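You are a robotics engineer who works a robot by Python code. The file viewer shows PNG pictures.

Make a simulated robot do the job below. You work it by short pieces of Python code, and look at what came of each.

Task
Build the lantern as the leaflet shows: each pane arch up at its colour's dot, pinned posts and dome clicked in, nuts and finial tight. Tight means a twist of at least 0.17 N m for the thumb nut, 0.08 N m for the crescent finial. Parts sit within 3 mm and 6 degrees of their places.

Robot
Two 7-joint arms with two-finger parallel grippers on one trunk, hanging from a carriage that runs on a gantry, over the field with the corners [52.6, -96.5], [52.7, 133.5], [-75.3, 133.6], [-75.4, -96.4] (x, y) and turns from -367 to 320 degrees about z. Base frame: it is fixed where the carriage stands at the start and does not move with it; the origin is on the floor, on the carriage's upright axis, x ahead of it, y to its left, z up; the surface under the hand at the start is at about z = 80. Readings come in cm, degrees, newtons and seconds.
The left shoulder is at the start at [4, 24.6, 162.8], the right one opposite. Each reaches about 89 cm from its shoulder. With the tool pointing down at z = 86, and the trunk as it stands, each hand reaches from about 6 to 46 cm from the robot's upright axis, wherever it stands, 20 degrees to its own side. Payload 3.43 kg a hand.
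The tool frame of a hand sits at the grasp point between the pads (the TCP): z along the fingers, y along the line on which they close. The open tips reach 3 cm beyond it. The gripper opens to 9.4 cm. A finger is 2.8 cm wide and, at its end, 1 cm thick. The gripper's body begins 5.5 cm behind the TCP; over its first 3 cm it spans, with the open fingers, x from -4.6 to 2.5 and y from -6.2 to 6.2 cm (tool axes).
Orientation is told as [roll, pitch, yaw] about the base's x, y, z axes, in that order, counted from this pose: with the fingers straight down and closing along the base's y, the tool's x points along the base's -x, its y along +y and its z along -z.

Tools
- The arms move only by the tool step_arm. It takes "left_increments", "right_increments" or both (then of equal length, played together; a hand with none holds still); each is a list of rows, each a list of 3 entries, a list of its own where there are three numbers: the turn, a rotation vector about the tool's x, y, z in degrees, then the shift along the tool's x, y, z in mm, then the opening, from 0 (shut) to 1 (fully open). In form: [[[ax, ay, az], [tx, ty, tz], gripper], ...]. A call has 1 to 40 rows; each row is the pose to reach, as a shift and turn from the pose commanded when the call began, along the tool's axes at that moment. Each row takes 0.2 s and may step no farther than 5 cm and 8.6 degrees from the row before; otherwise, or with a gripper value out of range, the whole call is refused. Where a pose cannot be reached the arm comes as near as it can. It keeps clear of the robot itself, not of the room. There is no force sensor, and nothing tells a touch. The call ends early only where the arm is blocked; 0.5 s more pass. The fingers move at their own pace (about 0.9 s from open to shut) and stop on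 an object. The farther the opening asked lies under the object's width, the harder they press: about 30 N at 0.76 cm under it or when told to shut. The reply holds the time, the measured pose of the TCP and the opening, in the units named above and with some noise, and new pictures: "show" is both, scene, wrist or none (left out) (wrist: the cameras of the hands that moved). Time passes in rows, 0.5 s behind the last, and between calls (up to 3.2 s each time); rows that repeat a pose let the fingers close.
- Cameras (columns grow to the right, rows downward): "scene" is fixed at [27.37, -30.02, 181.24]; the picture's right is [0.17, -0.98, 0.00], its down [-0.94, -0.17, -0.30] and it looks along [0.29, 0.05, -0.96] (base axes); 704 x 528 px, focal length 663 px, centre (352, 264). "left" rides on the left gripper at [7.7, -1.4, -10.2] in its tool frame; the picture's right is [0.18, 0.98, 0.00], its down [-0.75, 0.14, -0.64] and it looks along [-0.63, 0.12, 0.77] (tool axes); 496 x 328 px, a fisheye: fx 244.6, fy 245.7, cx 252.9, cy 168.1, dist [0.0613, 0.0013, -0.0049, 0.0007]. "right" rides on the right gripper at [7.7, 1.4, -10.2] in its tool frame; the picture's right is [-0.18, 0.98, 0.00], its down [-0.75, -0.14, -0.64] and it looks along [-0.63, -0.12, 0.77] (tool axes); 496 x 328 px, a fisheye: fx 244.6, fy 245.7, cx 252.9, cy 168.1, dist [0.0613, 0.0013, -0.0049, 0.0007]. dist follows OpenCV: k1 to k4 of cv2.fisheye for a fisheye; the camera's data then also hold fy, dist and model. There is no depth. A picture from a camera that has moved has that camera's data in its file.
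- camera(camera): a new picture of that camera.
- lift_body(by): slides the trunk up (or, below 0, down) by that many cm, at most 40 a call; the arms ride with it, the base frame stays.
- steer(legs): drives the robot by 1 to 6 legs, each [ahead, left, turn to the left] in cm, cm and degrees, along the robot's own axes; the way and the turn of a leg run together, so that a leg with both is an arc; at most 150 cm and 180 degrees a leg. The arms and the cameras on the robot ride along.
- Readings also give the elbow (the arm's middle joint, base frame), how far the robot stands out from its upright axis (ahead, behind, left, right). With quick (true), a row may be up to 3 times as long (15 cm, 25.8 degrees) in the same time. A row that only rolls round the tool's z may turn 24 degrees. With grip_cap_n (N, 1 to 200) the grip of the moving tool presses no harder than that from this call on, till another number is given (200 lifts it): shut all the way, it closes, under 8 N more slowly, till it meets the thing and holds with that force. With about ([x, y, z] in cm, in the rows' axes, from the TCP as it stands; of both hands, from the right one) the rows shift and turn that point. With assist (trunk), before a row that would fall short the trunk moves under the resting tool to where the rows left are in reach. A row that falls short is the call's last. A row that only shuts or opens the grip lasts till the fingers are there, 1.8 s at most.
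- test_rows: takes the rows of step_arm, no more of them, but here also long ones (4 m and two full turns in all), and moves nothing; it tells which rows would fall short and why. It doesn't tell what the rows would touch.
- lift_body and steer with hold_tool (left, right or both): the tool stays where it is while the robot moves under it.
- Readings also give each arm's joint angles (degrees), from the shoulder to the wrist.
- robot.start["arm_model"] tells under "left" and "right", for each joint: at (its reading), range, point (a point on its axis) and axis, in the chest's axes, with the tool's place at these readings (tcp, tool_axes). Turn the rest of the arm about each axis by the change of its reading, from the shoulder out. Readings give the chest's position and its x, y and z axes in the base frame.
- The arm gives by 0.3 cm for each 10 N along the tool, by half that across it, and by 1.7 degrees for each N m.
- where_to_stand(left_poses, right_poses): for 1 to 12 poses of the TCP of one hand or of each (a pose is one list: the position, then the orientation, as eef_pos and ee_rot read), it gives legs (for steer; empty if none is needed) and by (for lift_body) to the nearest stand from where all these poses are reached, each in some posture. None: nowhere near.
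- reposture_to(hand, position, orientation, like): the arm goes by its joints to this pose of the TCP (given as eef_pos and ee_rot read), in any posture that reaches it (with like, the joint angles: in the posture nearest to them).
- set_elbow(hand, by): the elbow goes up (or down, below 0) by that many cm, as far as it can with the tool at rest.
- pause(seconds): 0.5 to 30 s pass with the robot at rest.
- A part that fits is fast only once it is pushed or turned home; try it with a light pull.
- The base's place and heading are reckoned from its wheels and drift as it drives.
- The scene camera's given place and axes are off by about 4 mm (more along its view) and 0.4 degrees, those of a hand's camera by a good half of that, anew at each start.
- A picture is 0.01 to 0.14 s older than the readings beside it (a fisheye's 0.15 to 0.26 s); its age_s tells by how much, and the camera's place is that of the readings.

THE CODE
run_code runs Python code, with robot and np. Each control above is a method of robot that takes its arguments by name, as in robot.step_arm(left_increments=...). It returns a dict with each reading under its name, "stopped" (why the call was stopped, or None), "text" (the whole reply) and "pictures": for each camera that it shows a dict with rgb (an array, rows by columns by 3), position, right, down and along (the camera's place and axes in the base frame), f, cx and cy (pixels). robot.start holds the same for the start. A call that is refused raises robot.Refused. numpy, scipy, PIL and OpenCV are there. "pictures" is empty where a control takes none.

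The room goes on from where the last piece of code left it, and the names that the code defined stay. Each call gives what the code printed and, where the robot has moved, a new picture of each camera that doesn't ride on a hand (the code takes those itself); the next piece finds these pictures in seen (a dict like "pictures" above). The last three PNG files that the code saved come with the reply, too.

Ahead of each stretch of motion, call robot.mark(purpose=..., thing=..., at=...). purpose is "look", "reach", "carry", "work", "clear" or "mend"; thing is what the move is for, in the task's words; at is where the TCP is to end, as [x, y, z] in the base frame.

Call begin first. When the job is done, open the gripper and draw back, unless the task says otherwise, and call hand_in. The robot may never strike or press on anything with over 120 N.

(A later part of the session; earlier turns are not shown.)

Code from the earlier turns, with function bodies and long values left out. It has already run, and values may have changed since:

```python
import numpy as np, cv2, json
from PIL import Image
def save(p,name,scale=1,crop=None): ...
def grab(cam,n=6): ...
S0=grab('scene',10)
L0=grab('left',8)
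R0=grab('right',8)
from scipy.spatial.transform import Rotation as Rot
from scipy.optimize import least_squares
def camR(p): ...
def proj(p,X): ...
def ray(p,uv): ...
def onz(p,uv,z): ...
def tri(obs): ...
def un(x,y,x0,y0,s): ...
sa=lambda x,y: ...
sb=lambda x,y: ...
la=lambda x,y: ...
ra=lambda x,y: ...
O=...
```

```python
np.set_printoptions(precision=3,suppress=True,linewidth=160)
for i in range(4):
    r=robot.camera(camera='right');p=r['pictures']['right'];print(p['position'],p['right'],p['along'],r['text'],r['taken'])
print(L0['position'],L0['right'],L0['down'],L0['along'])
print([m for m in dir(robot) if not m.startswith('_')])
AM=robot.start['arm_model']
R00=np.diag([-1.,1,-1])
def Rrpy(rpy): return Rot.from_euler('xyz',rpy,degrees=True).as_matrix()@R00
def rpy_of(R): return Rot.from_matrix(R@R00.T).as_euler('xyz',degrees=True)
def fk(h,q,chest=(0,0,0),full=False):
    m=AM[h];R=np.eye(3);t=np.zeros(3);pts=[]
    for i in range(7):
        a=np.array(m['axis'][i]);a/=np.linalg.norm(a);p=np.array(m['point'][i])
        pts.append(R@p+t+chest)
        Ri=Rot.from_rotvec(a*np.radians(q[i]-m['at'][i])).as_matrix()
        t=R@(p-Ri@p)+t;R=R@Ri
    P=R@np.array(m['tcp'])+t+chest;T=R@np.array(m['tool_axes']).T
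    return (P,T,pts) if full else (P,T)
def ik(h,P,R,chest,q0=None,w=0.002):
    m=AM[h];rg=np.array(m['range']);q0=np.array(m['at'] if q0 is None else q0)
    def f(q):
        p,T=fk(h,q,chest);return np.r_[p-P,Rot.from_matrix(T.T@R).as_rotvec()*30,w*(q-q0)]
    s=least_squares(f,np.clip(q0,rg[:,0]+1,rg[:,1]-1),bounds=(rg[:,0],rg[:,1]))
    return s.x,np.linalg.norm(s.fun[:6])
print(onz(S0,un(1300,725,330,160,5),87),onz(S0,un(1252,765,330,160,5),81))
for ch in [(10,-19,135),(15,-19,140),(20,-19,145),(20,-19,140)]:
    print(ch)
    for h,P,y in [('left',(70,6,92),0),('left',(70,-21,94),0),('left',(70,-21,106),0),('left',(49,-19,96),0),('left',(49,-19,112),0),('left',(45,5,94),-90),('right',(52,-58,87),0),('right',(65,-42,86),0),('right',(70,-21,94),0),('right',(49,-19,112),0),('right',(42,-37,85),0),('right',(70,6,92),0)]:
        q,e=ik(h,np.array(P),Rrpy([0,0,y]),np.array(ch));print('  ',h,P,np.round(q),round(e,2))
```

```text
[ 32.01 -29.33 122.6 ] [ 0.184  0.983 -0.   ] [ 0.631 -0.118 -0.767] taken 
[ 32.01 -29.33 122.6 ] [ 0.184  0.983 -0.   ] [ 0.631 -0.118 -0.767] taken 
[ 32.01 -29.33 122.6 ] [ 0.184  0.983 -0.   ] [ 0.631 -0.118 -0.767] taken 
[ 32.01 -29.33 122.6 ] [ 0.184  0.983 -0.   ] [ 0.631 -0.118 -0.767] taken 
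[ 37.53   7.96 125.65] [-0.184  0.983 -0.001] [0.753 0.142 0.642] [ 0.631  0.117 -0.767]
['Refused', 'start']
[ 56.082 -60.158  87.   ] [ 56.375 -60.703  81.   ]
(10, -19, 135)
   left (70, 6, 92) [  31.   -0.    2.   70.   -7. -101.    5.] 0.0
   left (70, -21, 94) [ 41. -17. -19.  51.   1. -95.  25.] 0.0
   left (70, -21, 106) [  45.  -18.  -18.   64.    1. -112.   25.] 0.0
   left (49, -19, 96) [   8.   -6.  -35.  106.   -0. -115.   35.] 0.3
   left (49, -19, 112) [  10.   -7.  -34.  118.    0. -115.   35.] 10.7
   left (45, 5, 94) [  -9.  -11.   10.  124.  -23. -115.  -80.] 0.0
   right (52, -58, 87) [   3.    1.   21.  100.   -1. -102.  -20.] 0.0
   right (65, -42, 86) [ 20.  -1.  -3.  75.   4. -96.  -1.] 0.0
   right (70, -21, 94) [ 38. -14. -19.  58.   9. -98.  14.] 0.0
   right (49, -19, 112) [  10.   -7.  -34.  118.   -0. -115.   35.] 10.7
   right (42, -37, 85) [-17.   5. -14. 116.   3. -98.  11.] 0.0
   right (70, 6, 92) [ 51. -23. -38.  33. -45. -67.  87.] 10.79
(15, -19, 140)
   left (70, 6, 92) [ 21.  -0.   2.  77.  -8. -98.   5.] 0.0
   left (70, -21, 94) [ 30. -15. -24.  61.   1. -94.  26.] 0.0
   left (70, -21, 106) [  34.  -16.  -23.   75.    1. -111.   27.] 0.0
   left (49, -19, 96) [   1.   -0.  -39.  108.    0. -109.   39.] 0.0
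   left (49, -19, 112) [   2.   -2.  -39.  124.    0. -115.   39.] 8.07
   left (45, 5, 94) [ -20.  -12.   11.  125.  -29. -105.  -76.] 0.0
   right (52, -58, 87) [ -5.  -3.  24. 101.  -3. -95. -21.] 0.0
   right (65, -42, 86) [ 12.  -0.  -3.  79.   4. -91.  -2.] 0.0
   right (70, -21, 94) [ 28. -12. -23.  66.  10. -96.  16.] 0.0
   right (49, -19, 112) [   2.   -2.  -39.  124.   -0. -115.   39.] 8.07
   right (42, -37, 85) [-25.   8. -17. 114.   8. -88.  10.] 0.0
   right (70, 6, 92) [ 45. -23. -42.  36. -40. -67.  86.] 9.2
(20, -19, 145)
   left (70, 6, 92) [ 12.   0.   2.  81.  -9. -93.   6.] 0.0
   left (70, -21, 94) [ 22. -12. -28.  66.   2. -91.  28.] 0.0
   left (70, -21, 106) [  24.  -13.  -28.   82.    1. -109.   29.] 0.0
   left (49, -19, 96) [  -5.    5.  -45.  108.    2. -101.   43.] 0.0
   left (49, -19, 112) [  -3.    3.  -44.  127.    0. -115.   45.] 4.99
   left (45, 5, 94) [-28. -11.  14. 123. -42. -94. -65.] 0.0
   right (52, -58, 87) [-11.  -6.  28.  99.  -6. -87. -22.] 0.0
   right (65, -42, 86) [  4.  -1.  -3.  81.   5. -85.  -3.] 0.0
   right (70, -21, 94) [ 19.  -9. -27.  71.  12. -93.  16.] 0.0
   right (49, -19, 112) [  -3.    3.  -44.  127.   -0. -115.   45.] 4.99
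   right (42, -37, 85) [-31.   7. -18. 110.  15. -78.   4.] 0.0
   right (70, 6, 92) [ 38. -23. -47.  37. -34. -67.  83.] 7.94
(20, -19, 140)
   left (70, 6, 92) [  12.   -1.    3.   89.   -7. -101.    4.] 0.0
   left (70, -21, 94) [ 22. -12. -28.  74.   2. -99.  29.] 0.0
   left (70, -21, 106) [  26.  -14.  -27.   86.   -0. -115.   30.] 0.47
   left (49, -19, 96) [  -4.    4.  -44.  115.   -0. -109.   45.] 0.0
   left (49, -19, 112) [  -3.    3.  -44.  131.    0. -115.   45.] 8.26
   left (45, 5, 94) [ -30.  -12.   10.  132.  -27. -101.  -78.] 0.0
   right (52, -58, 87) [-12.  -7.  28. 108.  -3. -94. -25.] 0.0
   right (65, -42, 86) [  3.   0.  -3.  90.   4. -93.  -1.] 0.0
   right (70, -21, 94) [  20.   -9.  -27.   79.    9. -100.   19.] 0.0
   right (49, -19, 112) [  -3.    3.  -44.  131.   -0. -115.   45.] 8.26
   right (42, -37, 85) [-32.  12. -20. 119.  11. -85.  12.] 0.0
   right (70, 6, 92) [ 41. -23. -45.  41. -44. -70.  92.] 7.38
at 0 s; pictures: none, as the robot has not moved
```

```python
from scipy.sparse import lil_matrix
PICS={'S0':dict(p=S0,cam='scene',ep=0),'L0':dict(p=L0,cam='left',ep=0),'R0':dict(p=R0,cam='right',ep=0)}
OBS=[]  # (pic,point,uv,sigma)
nm={id(S0):'S0',id(L0):'L0',id(R0):'R0'}
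for k,o in O.items():
    for p,uv in o: OBS.append((nm[id(p)],k,uv,0.8 if k.startswith(('mat','rod','dome','pp')) else 0.4))
CAL={'scene':np.zeros(6),'left':np.zeros(6),'right':np.zeros(6),'ep0':np.zeros(3)}; DP={}; PT={}
def corr(p,cam,cal=None,dp=None,ep=None):
    cal=CAL[cam] if cal is None else cal
    R=camR(p);pos=p['position']+R@cal[:3];R=R@Rot.from_rotvec(np.radians(cal[3:])).as_matrix()
    if dp is not None: pos=pos+dp[:3];R=Rot.from_rotvec(np.radians(dp[3:])).as_matrix()@R
    if ep is not None:
        Z=Rot.from_euler('z',ep[2],degrees=True).as_matrix();c=np.array([50,-19,0.]);pos=Z@(pos-c)+c+[ep[0],ep[1],0];R=Z@R
    q=dict(p);q.update(position=pos,right=R[:,0],down=R[:,1],along=R[:,2]);return q
def cp(n):
    d=PICS[n];return corr(d['p'],d['cam'],None,DP.get(n),CAL['ep0'] if d['ep']==0 else None)
SP,SR=0.06,0.08; EPS=[1e-3]*3
def ba(extra=None,verbose=True):
    pts=sorted({o[1] for o in OBS});pts=[k for k in pts if sum(o[1]==k for o in OBS)>1]
    obs=[o for o in OBS if o[1] in pts]
    pics=[n for n in PICS if PICS[n]['cam']!='scene' and any(o[0]==n for o in obs)]
    for k in pts:
        if k not in PT: PT[k]=tri([(cp(o[0]),o[2]) for o in obs if o[1]==k])[0]
    x0=np.r_[CAL['scene'],CAL['left'],CAL['right'],CAL['ep0'],np.concatenate([DP.get(n,np.zeros(6)) for n in pics]),np.concatenate([PT[k] for k in pts])]
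    o0=21+6*len(pics);pi={k:i for i,k in enumerate(pts)}
    by={n:[o for o in obs if o[0]==n] for n in PICS};by={n:v for n,v in by.items() if v}
    byi={n:(np.array([pi[o[1]] for o in v]),np.array([o[2] for o in v]),np.array([o[3] for o in v])) for n,v in by.items()}
    def f(x,det=False):
        c={'scene':x[:6],'left':x[6:12],'right':x[12:18]};X=x[o0:].reshape(-1,3)
        r=[c['scene']/[.4,.4,.7,.4,.4,.4],c['left']/.24,c['right']/.24,x[18:21]/EPS,(x[21:o0].reshape(-1,6)/([SP]*3+[SR]*3)).ravel()];D={}
        for n,(ii,uv,sg) in byi.items():
            d=PICS[n];dp=x[21+6*pics.index(n):27+6*pics.index(n)] if n in pics else None
            q=corr(d['p'],d['cam'],c[d['cam']],dp,x[18:21] if d['ep']==0 else None)
            e=proj(q,X[ii])-uv;D[n]=e;e=e/sg[:,None];r.append((e/(1+(e/2.5)**2)**.25).ravel())
        if extra: r.append(extra({k:X[pi[k]] for k in pts}))
        return D if det else np.concatenate(r)
    s=least_squares(f,x0,method='lm');x=s.x
    CAL.update(scene=x[:6],left=x[6:12],right=x[12:18],ep0=x[18:21])
    for i,n in enumerate(pics): DP[n]=x[21+6*i:27+6*i]
    for k in pts: PT[k]=x[o0+3*pi[k]:o0+3*pi[k]+3]
    sd=np.sqrt(np.diag(np.linalg.inv(s.jac.T@s.jac)));global SD;SD={k:sd[o0+3*pi[k]:o0+3*pi[k]+3] for k in pts}
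    if verbose:
        for i,c in enumerate(['scene','left','right']): print(c,CAL[c],'sd',sd[6*i:6*i+6])
        print('ep0',CAL['ep0'])
        for n,e in f(x,True).items():
            print(n,'rms %.2f'%np.sqrt((e**2).mean()),DP.get(n),[(o[1],np.round(v,1).tolist()) for o,v in zip(by[n],e) if np.abs(v).max()>1.2])
ba()
for k in PT: print(k,PT[k],SD[k])
```

```text
scene [ 0.087  0.09   0.549 -0.315  0.386 -0.13 ] sd [0.306 0.295 0.455 0.195 0.197 0.163]
left [ 0.103 -0.     0.071 -0.015  0.23   0.135] sd [0.217 0.187 0.184 0.189 0.187 0.164]
right [-0.078  0.077 -0.1   -0.129 -0.08  -0.01 ] sd [0.206 0.184 0.181 0.187 0.179 0.164]
ep0 [ 0.  0. -0.]
S0 rms 0.26 None []
L0 rms 0.16 [ 0.002  0.007 -0.003  0.029  0.004  0.005] []
R0 rms 0.23 [-0.001 -0.005  0.008 -0.01  -0.013 -0.005] []
b2a [52.521  6.806 92.697] [0.252 0.25  0.355]
b2b [52.722  2.394 92.509] [0.25  0.232 0.349]
b3a [60.111  6.881 92.533] [0.295 0.257 0.365]
b3b [60.103  2.35  92.647] [0.29  0.238 0.355]
crumb [ 52.456 -48.126  81.456] [0.293 0.373 0.493]
crumb2 [ 52.6   -36.204  81.379] [0.287 0.3   0.475]
dometip [ 64.383 -28.756  89.657] [0.351 0.264 0.431]
g1a [45.157 -0.551 92.64 ] [0.216 0.218 0.334]
g1b [45.177 -5.067 92.676] [0.215 0.208 0.329]
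g3a [60.031 -0.682 92.67 ] [0.302 0.247 0.394]
g3b [60.037 -5.089 92.691] [0.298 0.23  0.382]
h1 [ 65.969 -36.544  82.455] [0.361 0.304 0.47 ]
h2 [ 60.606 -39.608  82.488] [0.329 0.317 0.47 ]
h3 [ 60.589 -45.773  82.515] [0.336 0.359 0.482]
h4 [ 66.    -48.874  82.432] [0.377 0.386 0.493]
h5 [ 71.342 -45.804  82.434] [0.413 0.369 0.494]
h6 [ 71.265 -39.652  82.506] [0.404 0.328 0.483]
matFL [74.141  9.392 81.224] [0.511 0.343 0.688]
matFR [ 74.068 -52.001  81.474] [0.539 0.45  0.722]
matNL [40.704  9.537 80.632] [0.244 0.296 0.509]
nutA [ 56.122 -47.875  82.454] [0.312 0.371 0.484]
nutB [ 52.624 -42.251  82.216] [0.286 0.329 0.473]
nutC [ 47.89  -38.217  82.349] [0.265 0.308 0.47 ]
pp3t [ 70.03  -21.806  93.644] [0.383 0.25  0.422]
r1a [45.135  6.901 92.686] [0.221 0.246 0.348]
r1b [45.186  2.364 92.696] [0.218 0.227 0.338]
r2a [52.588 -0.602 92.711] [0.247 0.222 0.341]
r2b [52.78  -5.148 92.577] [0.247 0.212 0.341]
ring [ 49.575 -19.28   83.305] [0.249 0.222 0.416]
rodFb [ 55.596 -20.207  83.613] [0.305 0.249 0.503]
rodFt [ 55.687 -20.223  95.819] [0.276 0.23  0.368]
rodLb [ 47.304 -13.582  83.648] [0.251 0.226 0.449]
rodLt [ 47.313 -13.548  95.913] [0.227 0.207 0.329]
rodRb [ 45.766 -24.076  83.514] [0.261 0.255 0.47 ]
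rodRt [ 45.838 -24.103  95.887] [0.234 0.227 0.343]
sl1t [69.944  5.538 91.75 ] [0.36  0.263 0.381]
sl2t [69.986  0.187 91.584] [0.358 0.243 0.378]
sockFL [ 53.345 -14.461  83.793] [0.264 0.218 0.413]
sockFR [ 51.808 -25.008  83.767] [0.265 0.24  0.422]
sockN [ 43.489 -18.411  83.6  ] [0.226 0.218 0.406]
at 0 s; pictures: none, as the robot has not moved
```

```python
KP=[('left',(70,6,90),0),('left',(70,-21,92),0),('left',(70,-21,104),0),('left',(45.5,-24,93),0),('left',(45.5,-24,108),0),('left',(47,-13,108),0),('left',(45,5,93),-90),('left',(45,-2.6,106),-90),('left',(48.6,-24,108),-8),('left',(53.5,-22,108),-128),('left',(44.5,-21,108),-68),('left',(45.3,-15.7,108),-128),
('right',(56,-60,85),0),('right',(65,-42,86),0),('right',(49,-19,110),0),('right',(49,-19,86),0),('right',(42,-37,85),0),('right',(47,-13,100),0),('right',(55,-19,100),0),('right',(64,-28,88),0)]
res=[]
for cx in (16,20,24):
  for cy in (-15,-19):
    for cz in (146,150,154):
        ch=np.array([cx,cy,cz]);worst=[]
        for h,P,y in KP:
            q0=np.array([0,15,0,90,0,-90,0.]);q0[6]=y if h=='left' else -y
            q,e=ik(h,np.array(P),Rrpy([0,0,y]),ch,q0);rg=np.array(AM[h]['range'])
            mg=np.minimum(q-rg[:,0],rg[:,1]-q);mg[3]=min(mg[3],q[3]-25)
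            worst.append((round(mg.min()-10*e,1),h,P,int(mg.argmin())+1))
        worst.sort();print(ch,worst[:3])
```

```text
[ 16 -15 146] [(np.float64(-30.1), 'right', (49, -19, 110), 6), (np.float64(-17.0), 'left', (47, -13, 108), 6), (np.float64(-16.9), 'left', (45.3, -15.7, 108), 6)]
[ 16 -15 150] [(np.float64(-13.5), 'left', (70, -21, 92), 4), (np.float64(-3.7), 'right', (49, -19, 110), 6), (np.float64(2.3), 'left', (47, -13, 108), 6)]
[ 16 -15 154] [(np.float64(-36.4), 'left', (70, -21, 92), 4), (np.float64(3.5), 'left', (70, -21, 104), 2), (np.float64(5.6), 'right', (49, -19, 110), 6)]
[ 16 -19 146] [(np.float64(-28.9), 'right', (49, -19, 110), 6), (np.float64(-16.9), 'left', (45.3, -15.7, 108), 6), (np.float64(-16.9), 'left', (47, -13, 108), 6)]
[ 16 -19 150] [(np.float64(-2.4), 'right', (49, -19, 110), 6), (np.float64(2.4), 'left', (44.5, -21, 108), 6), (np.float64(2.4), 'left', (45.3, -15.7, 108), 6)]
[ 16 -19 154] [(np.float64(-22.1), 'left', (70, -21, 92), 4), (np.float64(5.8), 'right', (49, -19, 110), 6), (np.float64(7.7), 'left', (70, -21, 104), 2)]
[ 20 -15 146] [(np.float64(-29.8), 'right', (49, -19, 110), 6), (np.float64(-16.9), 'left', (45.3, -15.7, 108), 6), (np.float64(-16.7), 'left', (47, -13, 108), 6)]
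[ 20 -15 150] [(np.float64(-3.6), 'right', (49, -19, 110), 6), (np.float64(2.4), 'left', (45.3, -15.7, 108), 6), (np.float64(2.5), 'left', (44.5, -21, 108), 6)]
[ 20 -15 154] [(np.float64(-5.5), 'left', (70, -21, 92), 4), (np.float64(5.8), 'right', (49, -19, 110), 6), (np.float64(6.7), 'left', (70, -21, 104), 2)]
[ 20 -19 146] [(np.float64(-30.2), 'right', (49, -19, 110), 6), (np.float64(-17.0), 'left', (44.5, -21, 108), 6), (np.float64(-16.6), 'left', (45.5, -24, 108), 6)]
[ 20 -19 150] [(np.float64(-3.8), 'right', (49, -19, 110), 6), (np.float64(2.4), 'left', (44.5, -21, 108), 6), (np.float64(2.4), 'left', (45.5, -24, 108), 6)]
[ 20 -19 154] [(np.float64(5.3), 'left', (70, -21, 92), 2), (np.float64(5.6), 'right', (49, -19, 110), 6), (np.float64(8.9), 'left', (44.5, -21, 108), 6)]
[ 24 -15 146] [(np.float64(-27.7), 'right', (49, -19, 110), 6), (np.float64(-17.1), 'left', (44.5, -21, 108), 6), (np.float64(-15.8), 'left', (45.3, -15.7, 108), 6)]
[ 24 -15 150] [(np.float64(-1.8), 'right', (49, -19, 110), 6), (np.float64(2.3), 'left', (44.5, -21, 108), 6), (np.float64(2.6), 'left', (45.5, -24, 108), 6)]
[ 24 -15 154] [(np.float64(3.7), 'left', (70, -21, 92), 2), (np.float64(6.4), 'right', (49, -19, 110), 6), (np.float64(8.9), 'left', (44.5, -21, 108), 6)]
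[ 24 -19 146] [(np.float64(-29.8), 'right', (49, -19, 110), 6), (np.float64(-17.1), 'left', (45.5, -24, 108), 6), (np.float64(-16.8), 'left', (48.6, -24, 108), 6)]
[ 24 -19 150] [(np.float64(-3.6), 'right', (49, -19, 110), 6), (np.float64(2.3), 'left', (45.5, -24, 108), 6), (np.float64(2.4), 'left', (48.6, -24, 108), 6)]
[ 24 -19 154] [(np.float64(5.8), 'right', (49, -19, 110), 6), (np.float64(8.4), 'left', (70, -21, 92), 2), (np.float64(8.8), 'left', (48.6, -24, 108), 6)]
at 0 s; pictures: none, as the robot has not moved
```

```python
LOG=[]
def keep(r): 
    global last; last=r; LOG.append({k:v for k,v in r.items() if k not in('pictures',)}); return r
def snap(name,cam,n=6):
    p=grab(cam,n);PICS[name]=dict(p=p,cam=cam,ep=1,read=LOG[-1]);return p
robot.mark(purpose='reach',thing='candle',at=[56.3,-61.0,88])
r=keep(robot.steer(legs=[[20.5,-20,0]]));print(r['text'])
snap('L1','left');snap('R1','right')
r=keep(robot.lift_body(by=-9.3));print(r['text'])
snap('L2','left');snap('R2','right');snap('S2','scene')
save(PICS['L1']['p'],'a.png',2.8);save(PICS['R1']['p'],'b.png',2.8);save(PICS['R2']['p'],'c.png',2.8)
```

```text
time_s: 2.2
left_eef_pos: [65.79, -9.98, 115.33]
left_ee_rot: [-0.1, 0.0, 0.2]
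left_finger_gap: 9.38
left_joint angles: [7.8, -3.1, -19.2, 93.9, -1.8, -102.3, 21.2]
left_elbow: [31.89, 2.46, 129.84]
right_eef_pos: [60.21, -50.26, 112.5]
right_ee_rot: [0.0, -0.1, 0.2]
right_finger_gap: 9.4
right_joint angles: [-5.0, -0.8, 9.7, 104.3, 0.5, -99.2, -10.2]
right_elbow: [24.45, -44.1, 128.91]
trunk travel left (down, up): [-78.1, 0.0]
robot x, y, heading: [20.22, -19.51, 0.2]
stands out: [50.3, 9.4, 30.7, 37.1]
chest position: [20.32, -19.52, 162.83]
chest axes: [[1.0, 0.0029, 0.0001], [-0.0029, 1.0, 0.0], [-0.0001, 0.0, 1.0]]
time_s: 3.9
left_eef_pos: [65.78, -9.9, 106.15]
left_ee_rot: [-0.1, 0.0, 0.2]
left_finger_gap: 9.38
left_joint angles: [7.8, -3.2, -19.0, 93.9, -2.3, -102.3, 21.6]
left_elbow: [31.9, 2.29, 120.33]
right_eef_pos: [60.22, -50.44, 103.12]
right_ee_rot: [0.0, -0.1, 0.2]
right_finger_gap: 9.4
right_joint angles: [-5.0, -0.8, 9.7, 104.2, 0.4, -99.2, -10.2]
right_elbow: [24.7, -44.34, 119.49]
trunk travel left (down, up): [-68.8, 9.3]
robot x, y, heading: [20.26, -19.55, 0.2]
stands out: [50.4, 9.4, 30.7, 37.1]
chest position: [20.34, -19.61, 153.52]
chest axes: [[1.0, 0.0029, 0.0001], [-0.0029, 1.0, 0.0], [-0.0001, 0.0, 1.0]]
at 4 s; pictures: scene, a.png, b.png, c.png
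```

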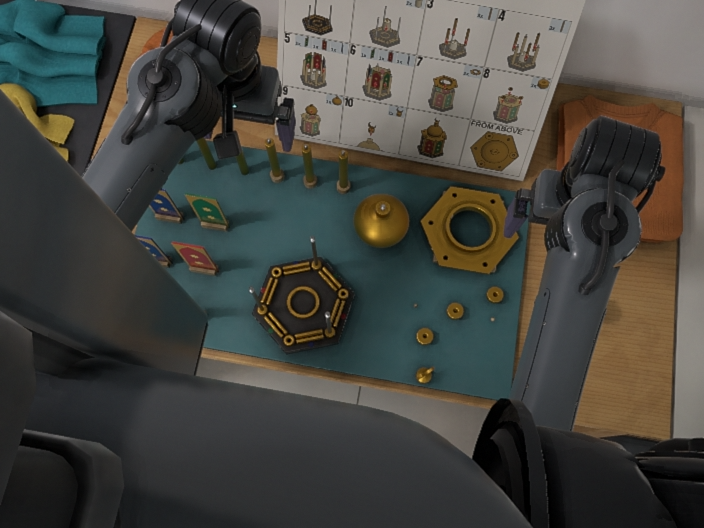

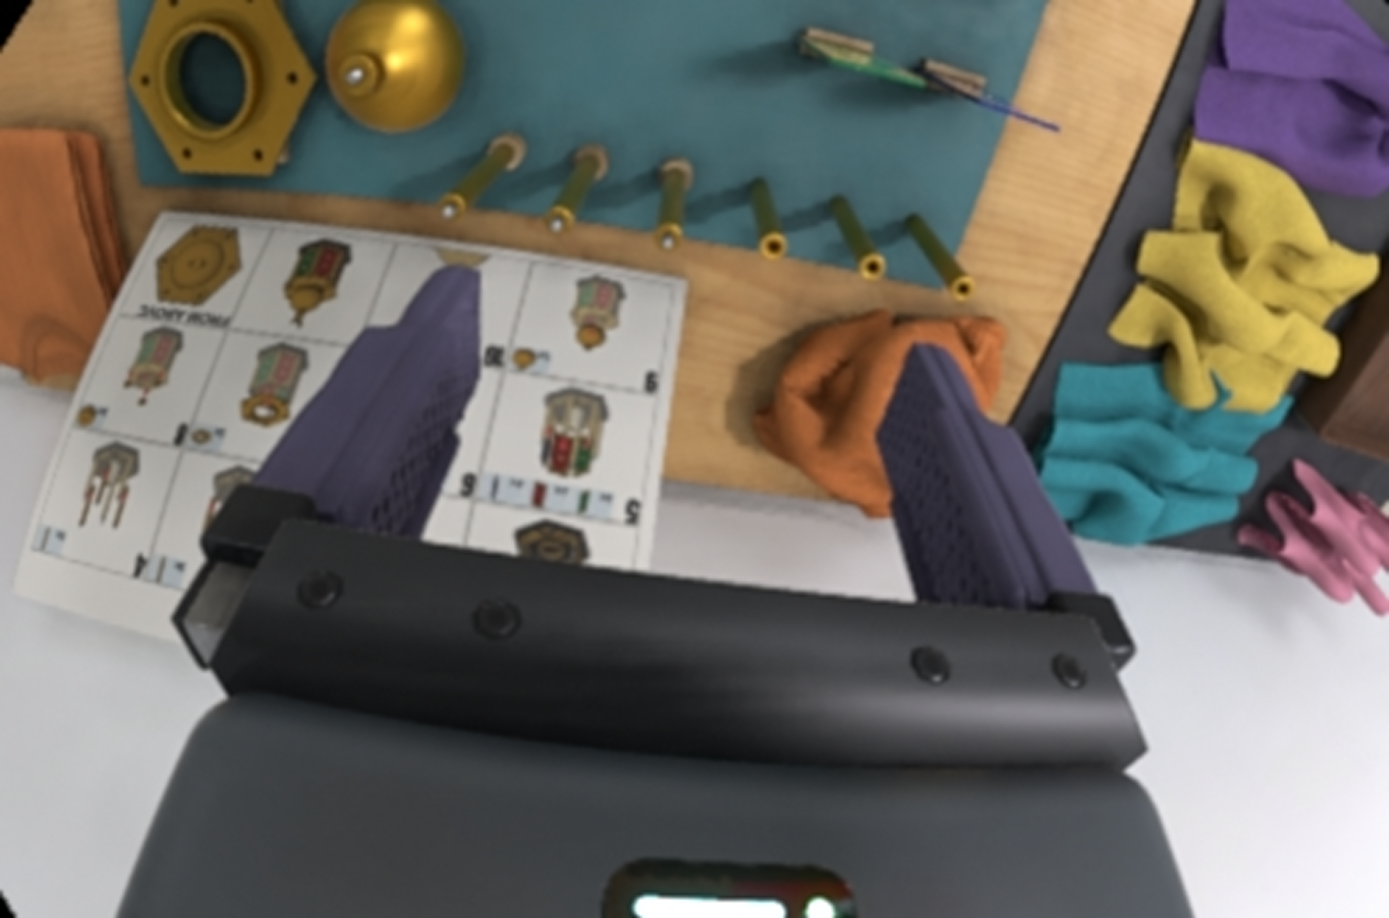

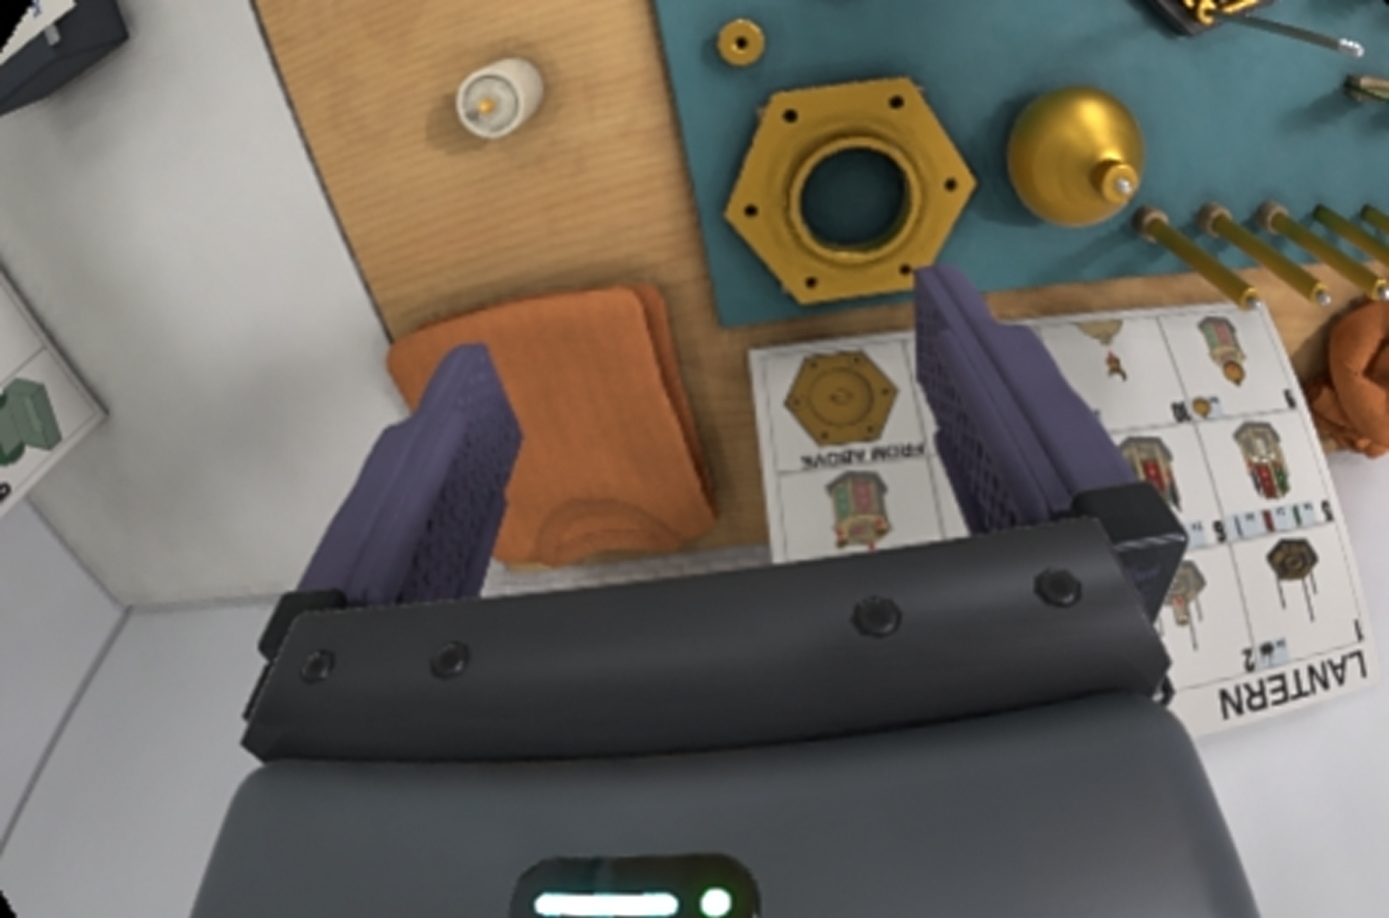

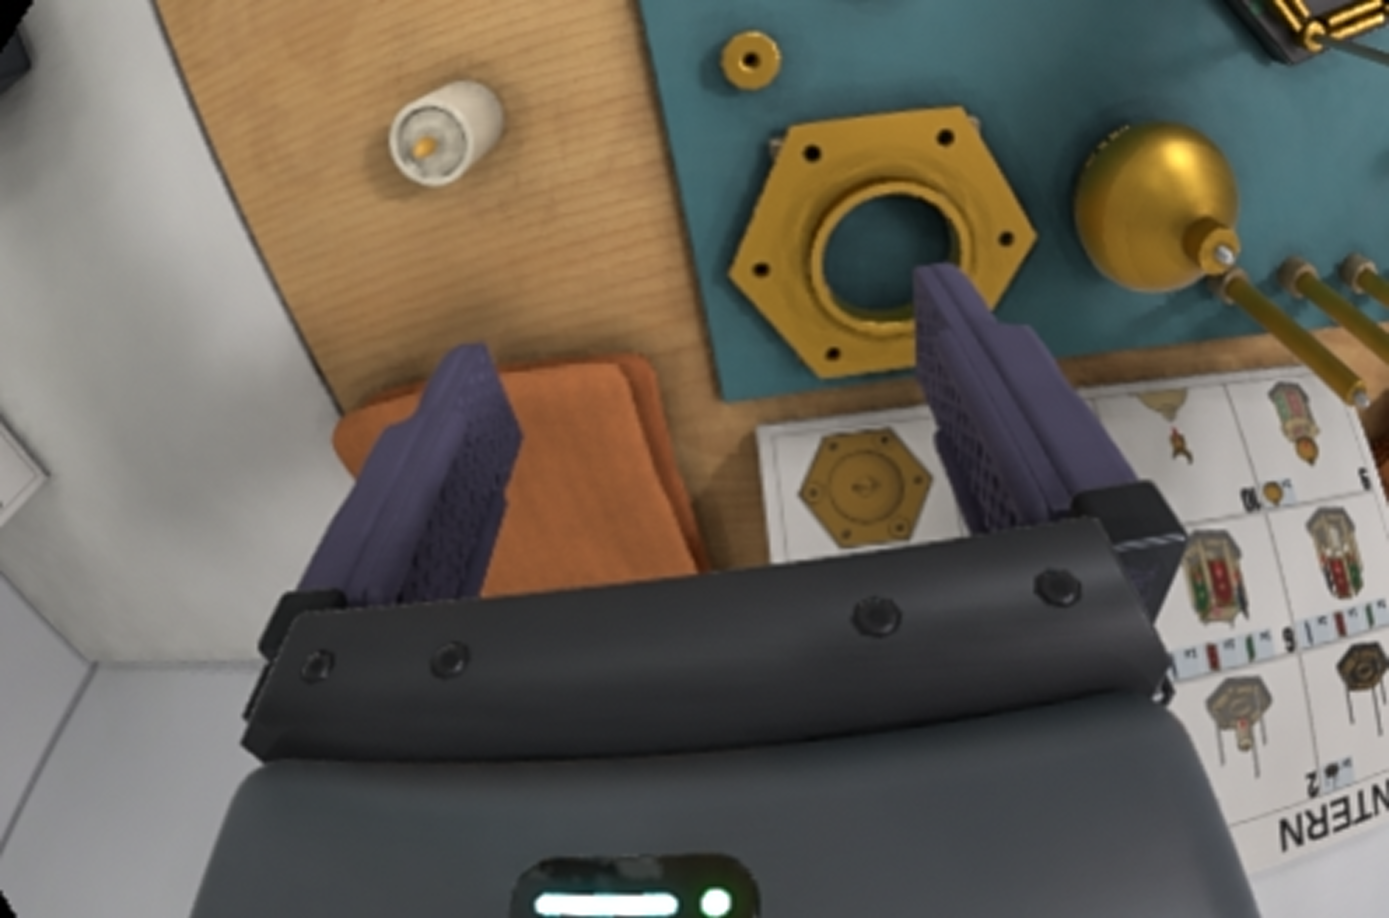

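```python
save(PICS['L2']['p'],'a.png',3.6,(0,0,400,170));save(PICS['S2']['p'],'b.png',8,(240,230,450,390));save(PICS['L1']['p'],'c.png',3.6,(0,0,400,130))
```

```text
at 4 s; pictures: a.png, b.png, c.png
```

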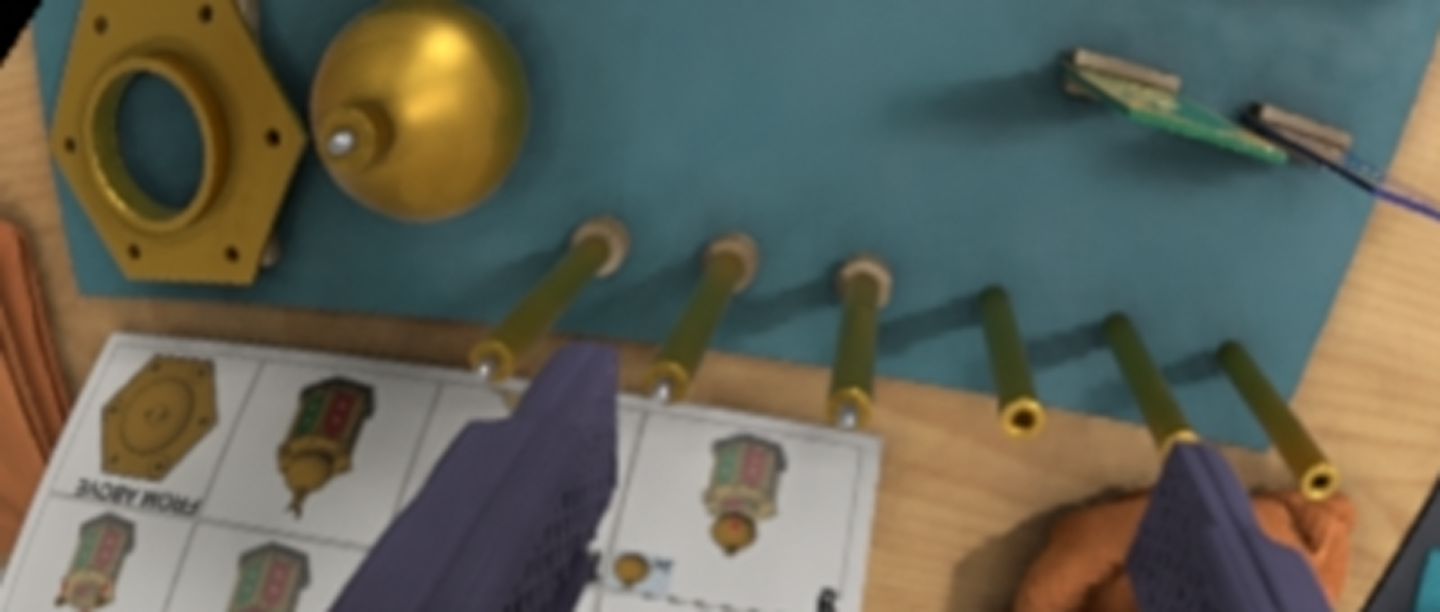

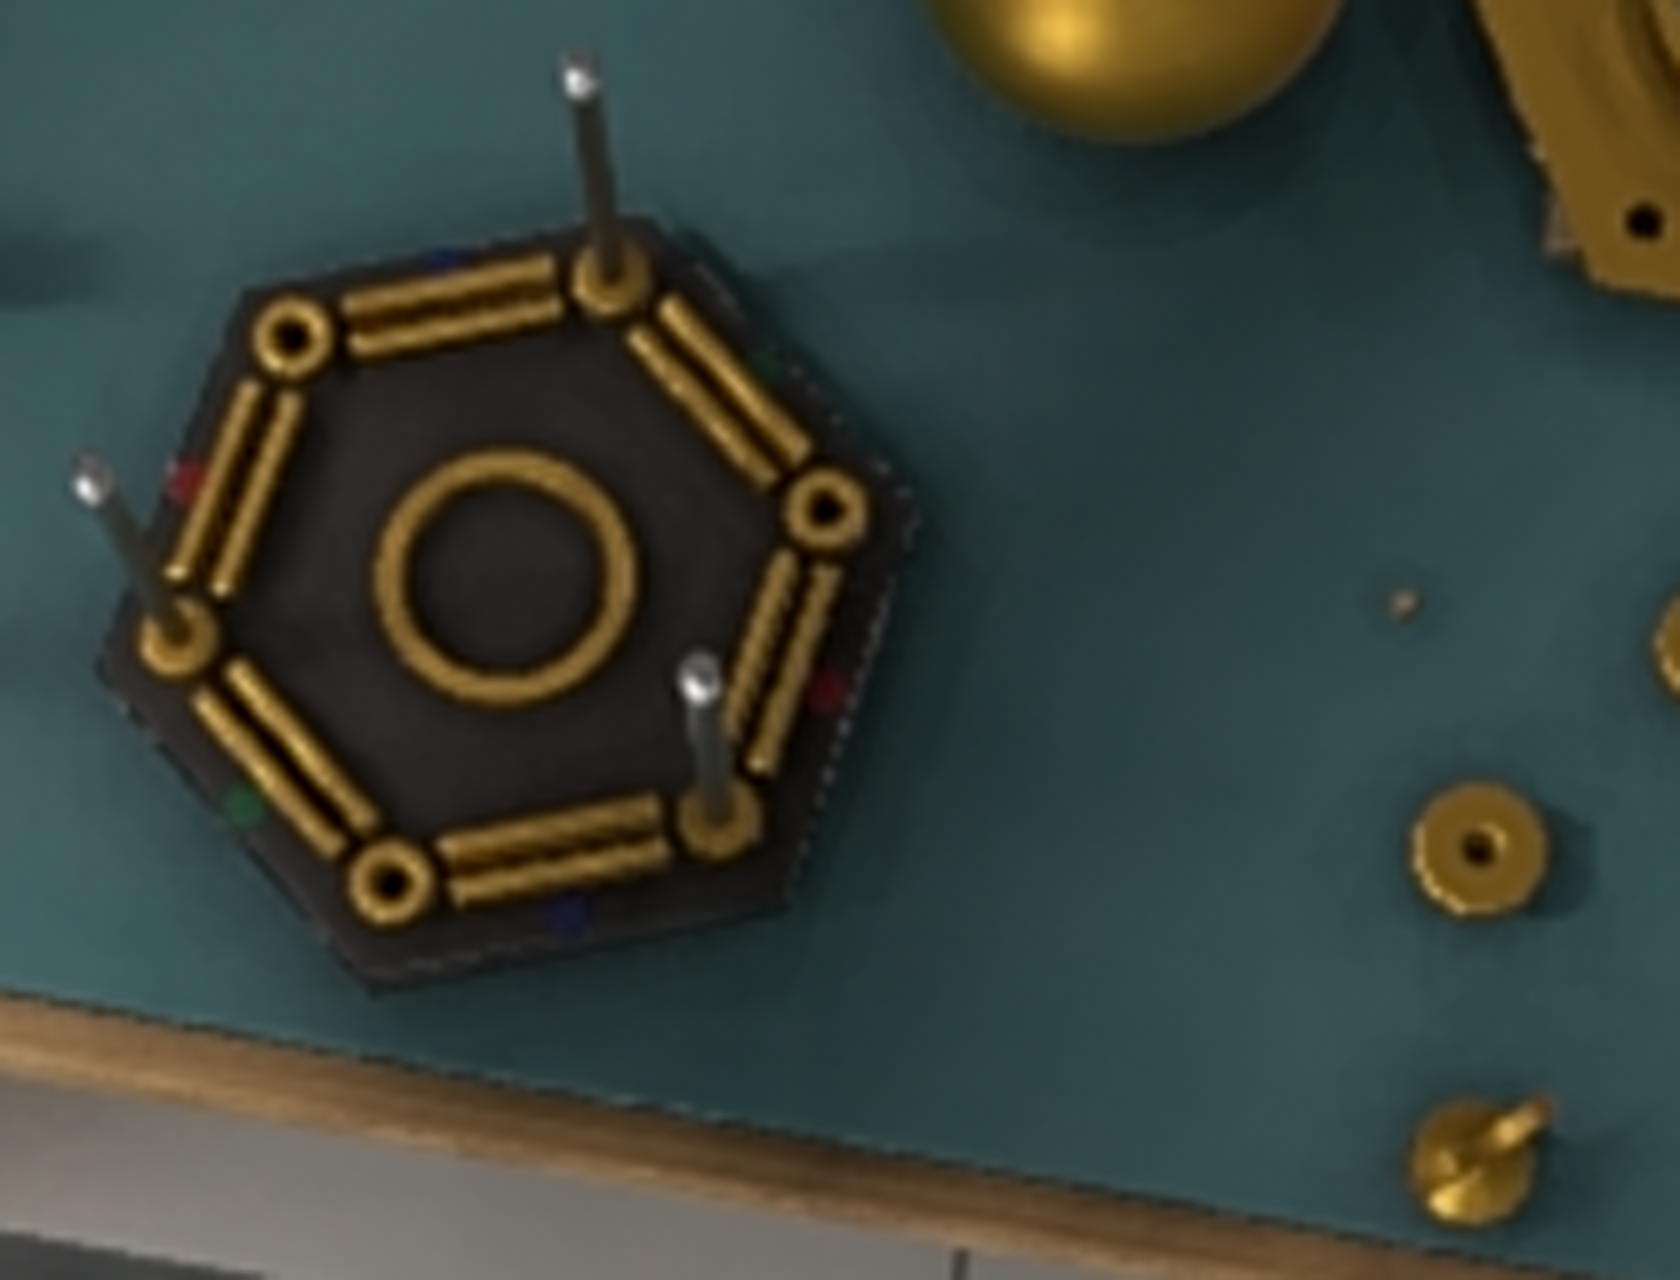

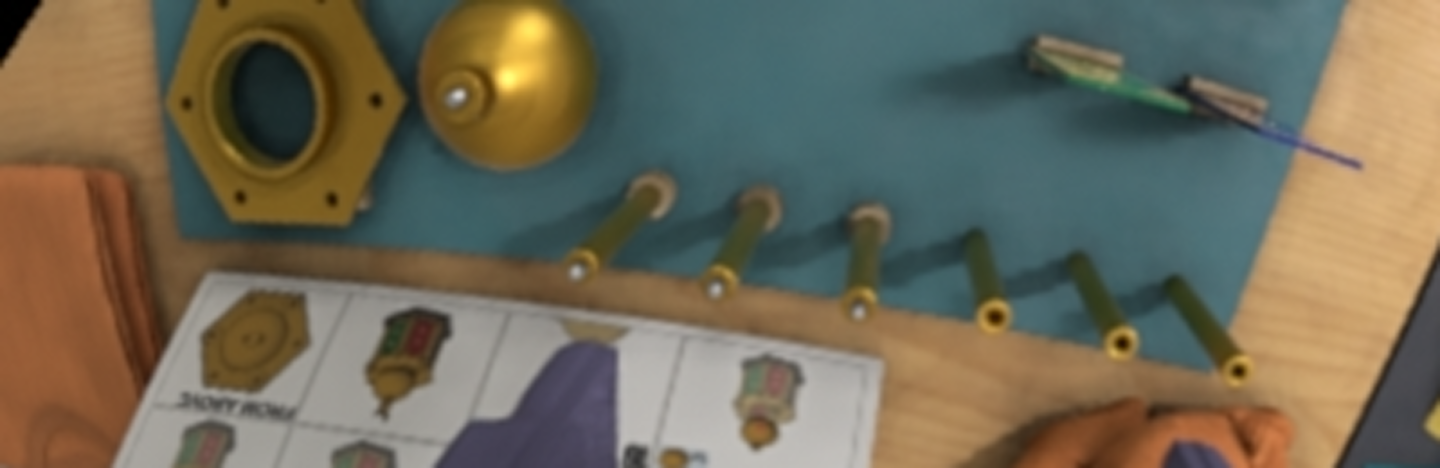

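```python
def dark(p,uv,r=3.0,sign=1):
    g=p['rgb'].astype(float)[...,:2].mean(2)*sign;uv=np.array(uv,float)
    for it in range(5):
        a=np.arange(-r,r+.01,.25);X,Y=np.meshgrid(a,a);m=X**2+Y**2<=r*r
        v=cv2.remap(g.astype(np.float32),(X+uv[0]).astype(np.float32),(Y+uv[1]).astype(np.float32),cv2.INTER_CUBIC)
        th=(v[m].min()+np.percentile(v[m],75))/2;w=np.clip(th-v,0,None)*m
        uv=uv+[(w*X).sum()/w.sum(),(w*Y).sum()/w.sum()]
    return uv
def add(n,k,uv,s=0.4,auto=None):
    global OBS
    if auto: 
        u2=dark(PICS[n]['p'],uv,auto)
        if np.linalg.norm(u2-uv)<1.5: uv=u2
        else: print('auto far',n,k,u2-uv)
    OBS=[o for o in OBS if not(o[0]==n and o[1]==k)];OBS.append((n,k,np.array(uv,float),s))
def addz(n,x0,y0,sc,d,s=0.4,auto=None):
    for k,v in d.items(): add(n,k,un(v[0],v[1],x0,y0,sc),s,auto)
for o in list(OBS):
    if o[1][0]=='h' or o[1].startswith('sock'): add(o[0],o[1],o[2],0.3,2.5)
addz('S0',240,230,8,dict(sockFR=(826,510),ring=(506,578),nutC=(1479,849),crumb2=(1403,602)),0.3)
addz('S0',240,230,8,dict(rodRb=(718,817),rodRt=(700,672),rodLt=(90,478),rodFt=(578,70)),0.7)
addz('S0',90,100,5,dict(sl3t=(722,205)),0.3,2.5);addz('S0',90,100,5,dict(pp1t=(896,203),pp2t=(1081,233)),0.7)
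addz('L2',0,0,3.6,dict(h1=(273,136),h2=(206,13),h3=(100,24),h4=(70,145),h5=(133,251),h6=(232,254),sl3t=(1022,416),sl1t=(1320,481)),0.3,2.5)
addz('L2',0,0,3.6,dict(pp3t=(482,373),pp2t=(661,394),pp1t=(847,417),dometip=(336,144),matFR=(81,294),g3b=(1132,115),g3a=(1286,160),lfR=(113,334),lfL=(882,437)),0.7)
addz('L1',0,0,3.6,dict(h1=(376,100),h4=(187,103),h5=(241,197),h6=(332,200),sl3t=(994,316),sl2t=(1122,343),sl1t=(1238,370)),0.3,2.5)
addz('L1',0,0,3.6,dict(pp3t=(575,273),pp2t=(714,290),pp1t=(858,312),dometip=(453,98),matFR=(182,238),b3a=(1362,166),lfR=(208,272),lfL=(883,359)),0.7)
addz('R1',0,0,2.8,dict(h1=(951,184),h2=(896,102),h3=(790,116),h4=(751,210),h5=(811,282),h6=(905,269),nutA=(741,42)),0.3,2.5)
addz('R1',0,0,2.8,dict(dometip=(1125,187),rodFt=(1359,48),rodFb=(1206,13),pp3t=(1255,302),pp2t=(1327,298),matFR=(722,327),lfR=(749,350),lfL=(1263,302),candle=(486,104),flame=(484,107)),0.7)
addz('R2',0,0,2.8,dict(h1=(1006,238),h2=(946,137),h3=(812,153),h4=(761,269),h5=(833,354),nutA=(751,59)),0.3,2.5)
addz('R2',0,0,2.8,dict(dometip=(1227,257),rodFb=(1315,36),pp3t=(1364,401),matFR=(725,401),lfR=(757,427),candle=(429,146),flame=(420,149)),0.7)
addz('S0',330,160,5,dict(candle=(1303,727),flame=(1316,717),lfR=(966,105)),0.7);addz('S0',90,100,5,dict(lfL=(927,175)),0.7)
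EPS=[.4,.4,.3]
ba()
for k in sorted(PT): print(k,PT[k],SD[k])
```

```text
scene [-0.065  0.084  0.296 -0.312  0.516 -0.129] sd [0.263 0.267 0.332 0.169 0.16  0.155]
left [0.136 0.027 0.039 0.036 0.276 0.168] sd [0.192 0.177 0.176 0.158 0.151 0.146]
right [-0.158  0.06  -0.021 -0.044 -0.052 -0.029] sd [0.187 0.174 0.174 0.148 0.159 0.151]
ep0 [ 0.121  0.09  -0.04 ]
S0 rms 0.27 None []
L0 rms 0.18 [ 0.013  0.034 -0.023  0.073  0.016  0.025] []
R0 rms 0.27 [-0.008 -0.033  0.016 -0.016 -0.01  -0.017] []
L1 rms 0.15 [-0.03  -0.018 -0.012 -0.001  0.044 -0.064] []
R1 rms 0.32 [ 0.003 -0.005  0.003  0.01   0.018 -0.004] []
L2 rms 0.21 [ 0.019 -0.008  0.034 -0.038 -0.049  0.044] []
R2 rms 0.18 [ 0.005  0.029 -0.016 -0.001 -0.012  0.02 ] []
b2a [52.742  7.005 92.445] [0.216 0.266 0.274]
b2b [52.939  2.566 92.261] [0.209 0.25  0.269]
b3a [60.35   7.073 92.311] [0.22  0.265 0.275]
b3b [60.365  2.52  92.391] [0.216 0.249 0.269]
candle [ 56.317 -61.741  85.105] [0.237 0.341 0.65 ]
crumb [ 52.644 -48.246  81.102] [0.207 0.226 0.327]
crumb2 [ 52.758 -36.223  81.079] [0.199 0.2   0.315]
dometip [ 64.725 -28.767  89.277] [0.199 0.192 0.253]
flame [ 56.195 -61.495  86.61 ] [0.231 0.33  0.61 ]
g1a [45.32  -0.394 92.414] [0.206 0.242 0.259]
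g1b [45.332 -4.937 92.455] [0.202 0.228 0.254]
g3a [60.32  -0.46  92.387] [0.211 0.247 0.292]
g3b [60.346 -4.916 92.351] [0.205 0.229 0.279]
h1 [ 66.245 -36.612  82.083] [0.206 0.198 0.276]
h2 [ 60.875 -39.691  82.08 ] [0.198 0.199 0.277]
h3 [ 60.863 -45.893  82.116] [0.201 0.209 0.283]
h4 [ 66.24  -49.03   82.065] [0.213 0.218 0.288]
h5 [ 71.587 -45.929  82.09 ] [0.224 0.214 0.284]
h6 [ 71.601 -39.721  82.093] [0.221 0.205 0.283]
lfL [77.859 -8.773 80.443] [0.292 0.243 0.41 ]
lfR [ 76.926 -50.691  80.39 ] [0.266 0.243 0.338]
matFL [74.556  9.613 80.782] [0.398 0.331 0.59 ]
matFR [ 74.655 -52.247  80.583] [0.258 0.246 0.335]
matNL [40.851  9.762 80.306] [0.245 0.308 0.418]
nutA [ 56.3   -47.995  82.123] [0.198 0.213 0.297]
nutB [ 52.812 -42.329  81.881] [0.203 0.211 0.317]
nutC [ 48.034 -38.27   82.031] [0.197 0.202 0.314]
pp1t [ 70.431 -10.761  93.078] [0.328 0.216 0.575]
pp2t [ 70.2   -16.26   93.655] [0.22  0.202 0.274]
pp3t [ 70.249 -21.769  93.566] [0.208 0.195 0.242]
r1a [45.309  7.103 92.447] [0.216 0.267 0.273]
r1b [45.353  2.537 92.466] [0.21  0.251 0.263]
r2a [52.798 -0.448 92.472] [0.205 0.239 0.261]
r2b [52.983 -5.023 92.344] [0.201 0.227 0.261]
ring [ 49.746 -19.249  82.985] [0.197 0.203 0.297]
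rodFb [ 55.865 -20.137  83.378] [0.205 0.217 0.298]
rodFt [ 55.76  -20.095  95.75 ] [0.193 0.203 0.252]
rodLb [ 47.47  -13.493  83.356] [0.217 0.225 0.353]
rodLt [ 47.444 -13.464  95.721] [0.202 0.213 0.265]
rodRb [ 45.902 -24.069  83.204] [0.212 0.21  0.361]
rodRt [ 45.929 -24.084  95.703] [0.197 0.196 0.271]
sl1t [70.279  5.718 91.447] [0.229 0.264 0.272]
sl2t [70.317  0.321 91.287] [0.227 0.244 0.278]
sl3t [70.282 -5.244 91.428] [0.283 0.243 0.482]
sockFL [ 53.605 -14.375  83.39 ] [0.198 0.209 0.286]
sockFR [ 52.007 -25.013  83.437] [0.193 0.195 0.285]
sockN [ 43.583 -18.343  83.385] [0.198 0.206 0.286]
at 4 s; pictures: none, as the robot has not moved
```

```python
from scipy.spatial.transform import Slerp
print(last['left_joint angles'],last['left_eef_pos'],last['left_ee_rot'])
CMD={'left':[np.array([65.72,-9.92,106.11]),Rrpy([0,0,.17]),9.4],'right':[np.array([60.17,-50.33,103.16]),Rrpy([0,0,.17]),9.4]}
def Ry(y,r=0,p=0): return Rrpy([r,p,y])
def plan(h,wps,sm=0.4):
    # wps: (P, R or yaw or None, gap cm or None, speed cm/s[, min time])
    P,R,g=CMD[h];T=[0];Ps=[P];Rs=[R];gs=[g]
    for w in wps:
        p=Ps[-1] if w[0] is None else np.array(w[0],float);r=Rs[-1] if w[1] is None else (Ry(w[1]) if np.isscalar(w[1]) else w[1]);gg=gs[-1] if w[2] is None else w[2]
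        a=np.degrees(Rot.from_matrix(Rs[-1].T@r).magnitude());dt=max(np.linalg.norm(p-Ps[-1])/w[3],a/40,w[4] if len(w)>4 else 0,1e-3)
        T.append(T[-1]+dt);Ps.append(p);Rs.append(r);gs.append(gg)
    T=np.array(T);n=max(1,int(np.ceil((T[-1]+sm)/.2-.05)));T=T*max(n*.2-sm,1e-3)/T[-1];Ps=np.array(Ps);sl=Slerp(T,Rot.from_matrix(np.array(Rs)));out=[]
    for i in range(1,n+1):
        t=np.clip(i*.2-np.linspace(0,sm,21),0,T[-1])
        out.append((np.array([np.interp(t,T,Ps[:,j]).mean() for j in range(3)]),sl(t).mean().as_matrix(),float(np.interp(t,T,gs).mean())))
    out[-1]=(Ps[-1],Rs[-1],gs[-1]);return out
def rows(h,tr):
    P,R,g=CMD[h];return [[np.degrees(Rot.from_matrix(R.T@r).as_rotvec()).tolist(),(10*R.T@(p-P)).tolist(),float(np.clip(gg/9.4,0,1))] for p,r,gg in tr]
def state(h,r=None):
    r=r or last;P=np.array(r[h+'_eef_pos']);R=Rrpy(r[h+'_ee_rot'])
    print(h,'cmd',CMD[h][0],rpy_of(CMD[h][1]),'| meas-cmd',P-CMD[h][0],np.degrees(Rot.from_matrix(R@CMD[h][1].T).as_rotvec()),'gap',r[h+'_finger_gap'],'q',r[h+'_joint angles'],'chestz',r['chest position'][2])
def run(trs,test=True,**kw):
    n=max(len(t) for t in trs.values());trs={h:t+[t[-1]]*(n-len(t)) for h,t in trs.items()}
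    a={h+'_increments':rows(h,t) for h,t in trs.items()}
    if test:
        t=robot.test_rows(**a)['text']
        if not OKTXT(t): print('TEST:',t);raise RuntimeError('rows not reachable')
    r=keep(robot.step_arm(**a,**kw))
    for h,t in trs.items(): CMD[h]=list(t[-1])
    LOG[-1]['cmd']={h:list(CMD[h]) for h in CMD}
    print('rows',n,'t',r['time_s'],'stopped',r['stopped'])
    for h in trs: state(h)
    return r
def go(h,wps,sm=0.4,**kw): return run({h:plan(h,wps,sm)},**kw)
tr=plan('right',[((56.7,-61.7,94),-8.5,6.0,18)])
print(robot.test_rows(right_increments=rows('right',tr)))
```

```text
[7.8, -3.2, -19.0, 93.9, -2.3, -102.3, 21.6] [65.78, -9.9, 106.15] [-0.1, 0.0, 0.2]
{'stopped': None, 'text': 'every row is in reach', 'every row is in reach': '', 'pictures': {}}
at 4 s; pictures: scene
```

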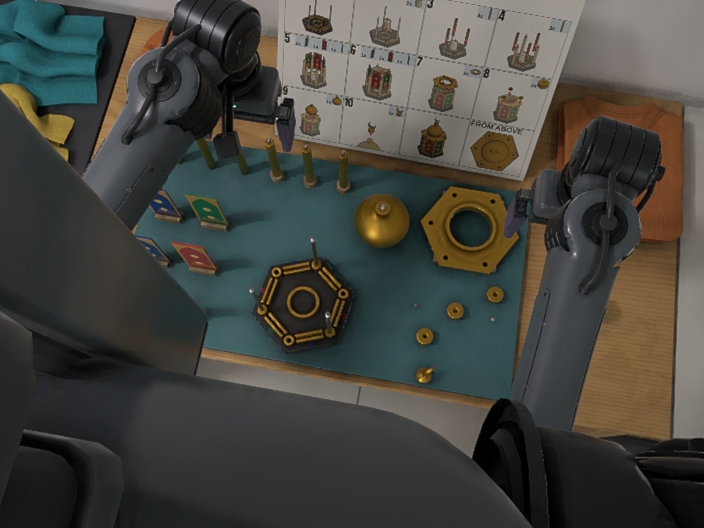

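```python
OKTXT=lambda t:t.startswith('every row is in reach')
robot.mark(purpose='reach',thing='candle',at=[56.7,-61.7,86.0])
go('right',[((56.7,-61.7,93),-8.5,6.0,18)])
p=snap('R3','right')
def circ(c,r,n=60,R=None):
    a=np.linspace(0,2*np.pi,n);d=np.c_[r*np.cos(a),r*np.sin(a),0*a]
    return np.asarray(c)+(d if R is None else d@R.T)
def show(n,name,sc=3,crop=None,curves=(),pts=(),gain=1.0,raw=False):
    p=cp(n) if isinstance(n,str) else n;im=p['rgb'];crop=crop or (0,0,im.shape[1],im.shape[0]);crop=[int(c) for c in crop]
    crop=[max(0,crop[0]),max(0,crop[1]),min(im.shape[1],crop[2]),min(im.shape[0],crop[3])]
    im=im[crop[1]:crop[3],crop[0]:crop[2]]
    if gain!=1: im=(255*(im/255.)**(1/gain)).astype(np.uint8)
    im=cv2.resize(np.ascontiguousarray(im),None,fx=sc,fy=sc,interpolation=cv2.INTER_CUBIC)
    f=lambda X:(proj(p,X)-crop[:2]+.5)*sc-.5
    cols=[(255,0,255),(0,255,255),(255,60,60),(0,255,0)]
    for i,c in enumerate(curves):
        col=cols[0]
        if isinstance(c,tuple): c,col=c[0],cols[c[1]]
        cv2.polylines(im,[np.round(f(c)*16).astype(np.int32)],False,col,1,cv2.LINE_AA,4)
    for X in pts:
        u=np.round(f(X)[0]).astype(int);cv2.drawMarker(im,tuple(int(v) for v in u),(0,255,0),cv2.MARKER_CROSS,9,1)
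    if name: Image.fromarray(im).save(name);print(name,'crop',crop[:2],'scale',sc)
    return im
show('R3','a.png',2.8,curves=[circ(PT['candle'],1.75),circ([*PT['candle'][:2],80.2],1.75)])
```

```text
rows 7 t 6.3 stopped None
right cmd [ 56.7 -61.7  93. ] [ 0.   0.  -8.5] | meas-cmd [ 0.09 -0.1  -0.13] [ 0.144  0.282 -0.2  ] gap 6.01 q [-2.6, -1.2, 28.8, 85.6, -1.3, -83.0, -18.6] chestz 153.52
a.png crop [0, 0] scale 2.8
at 6 s; pictures: scene, a.png
```

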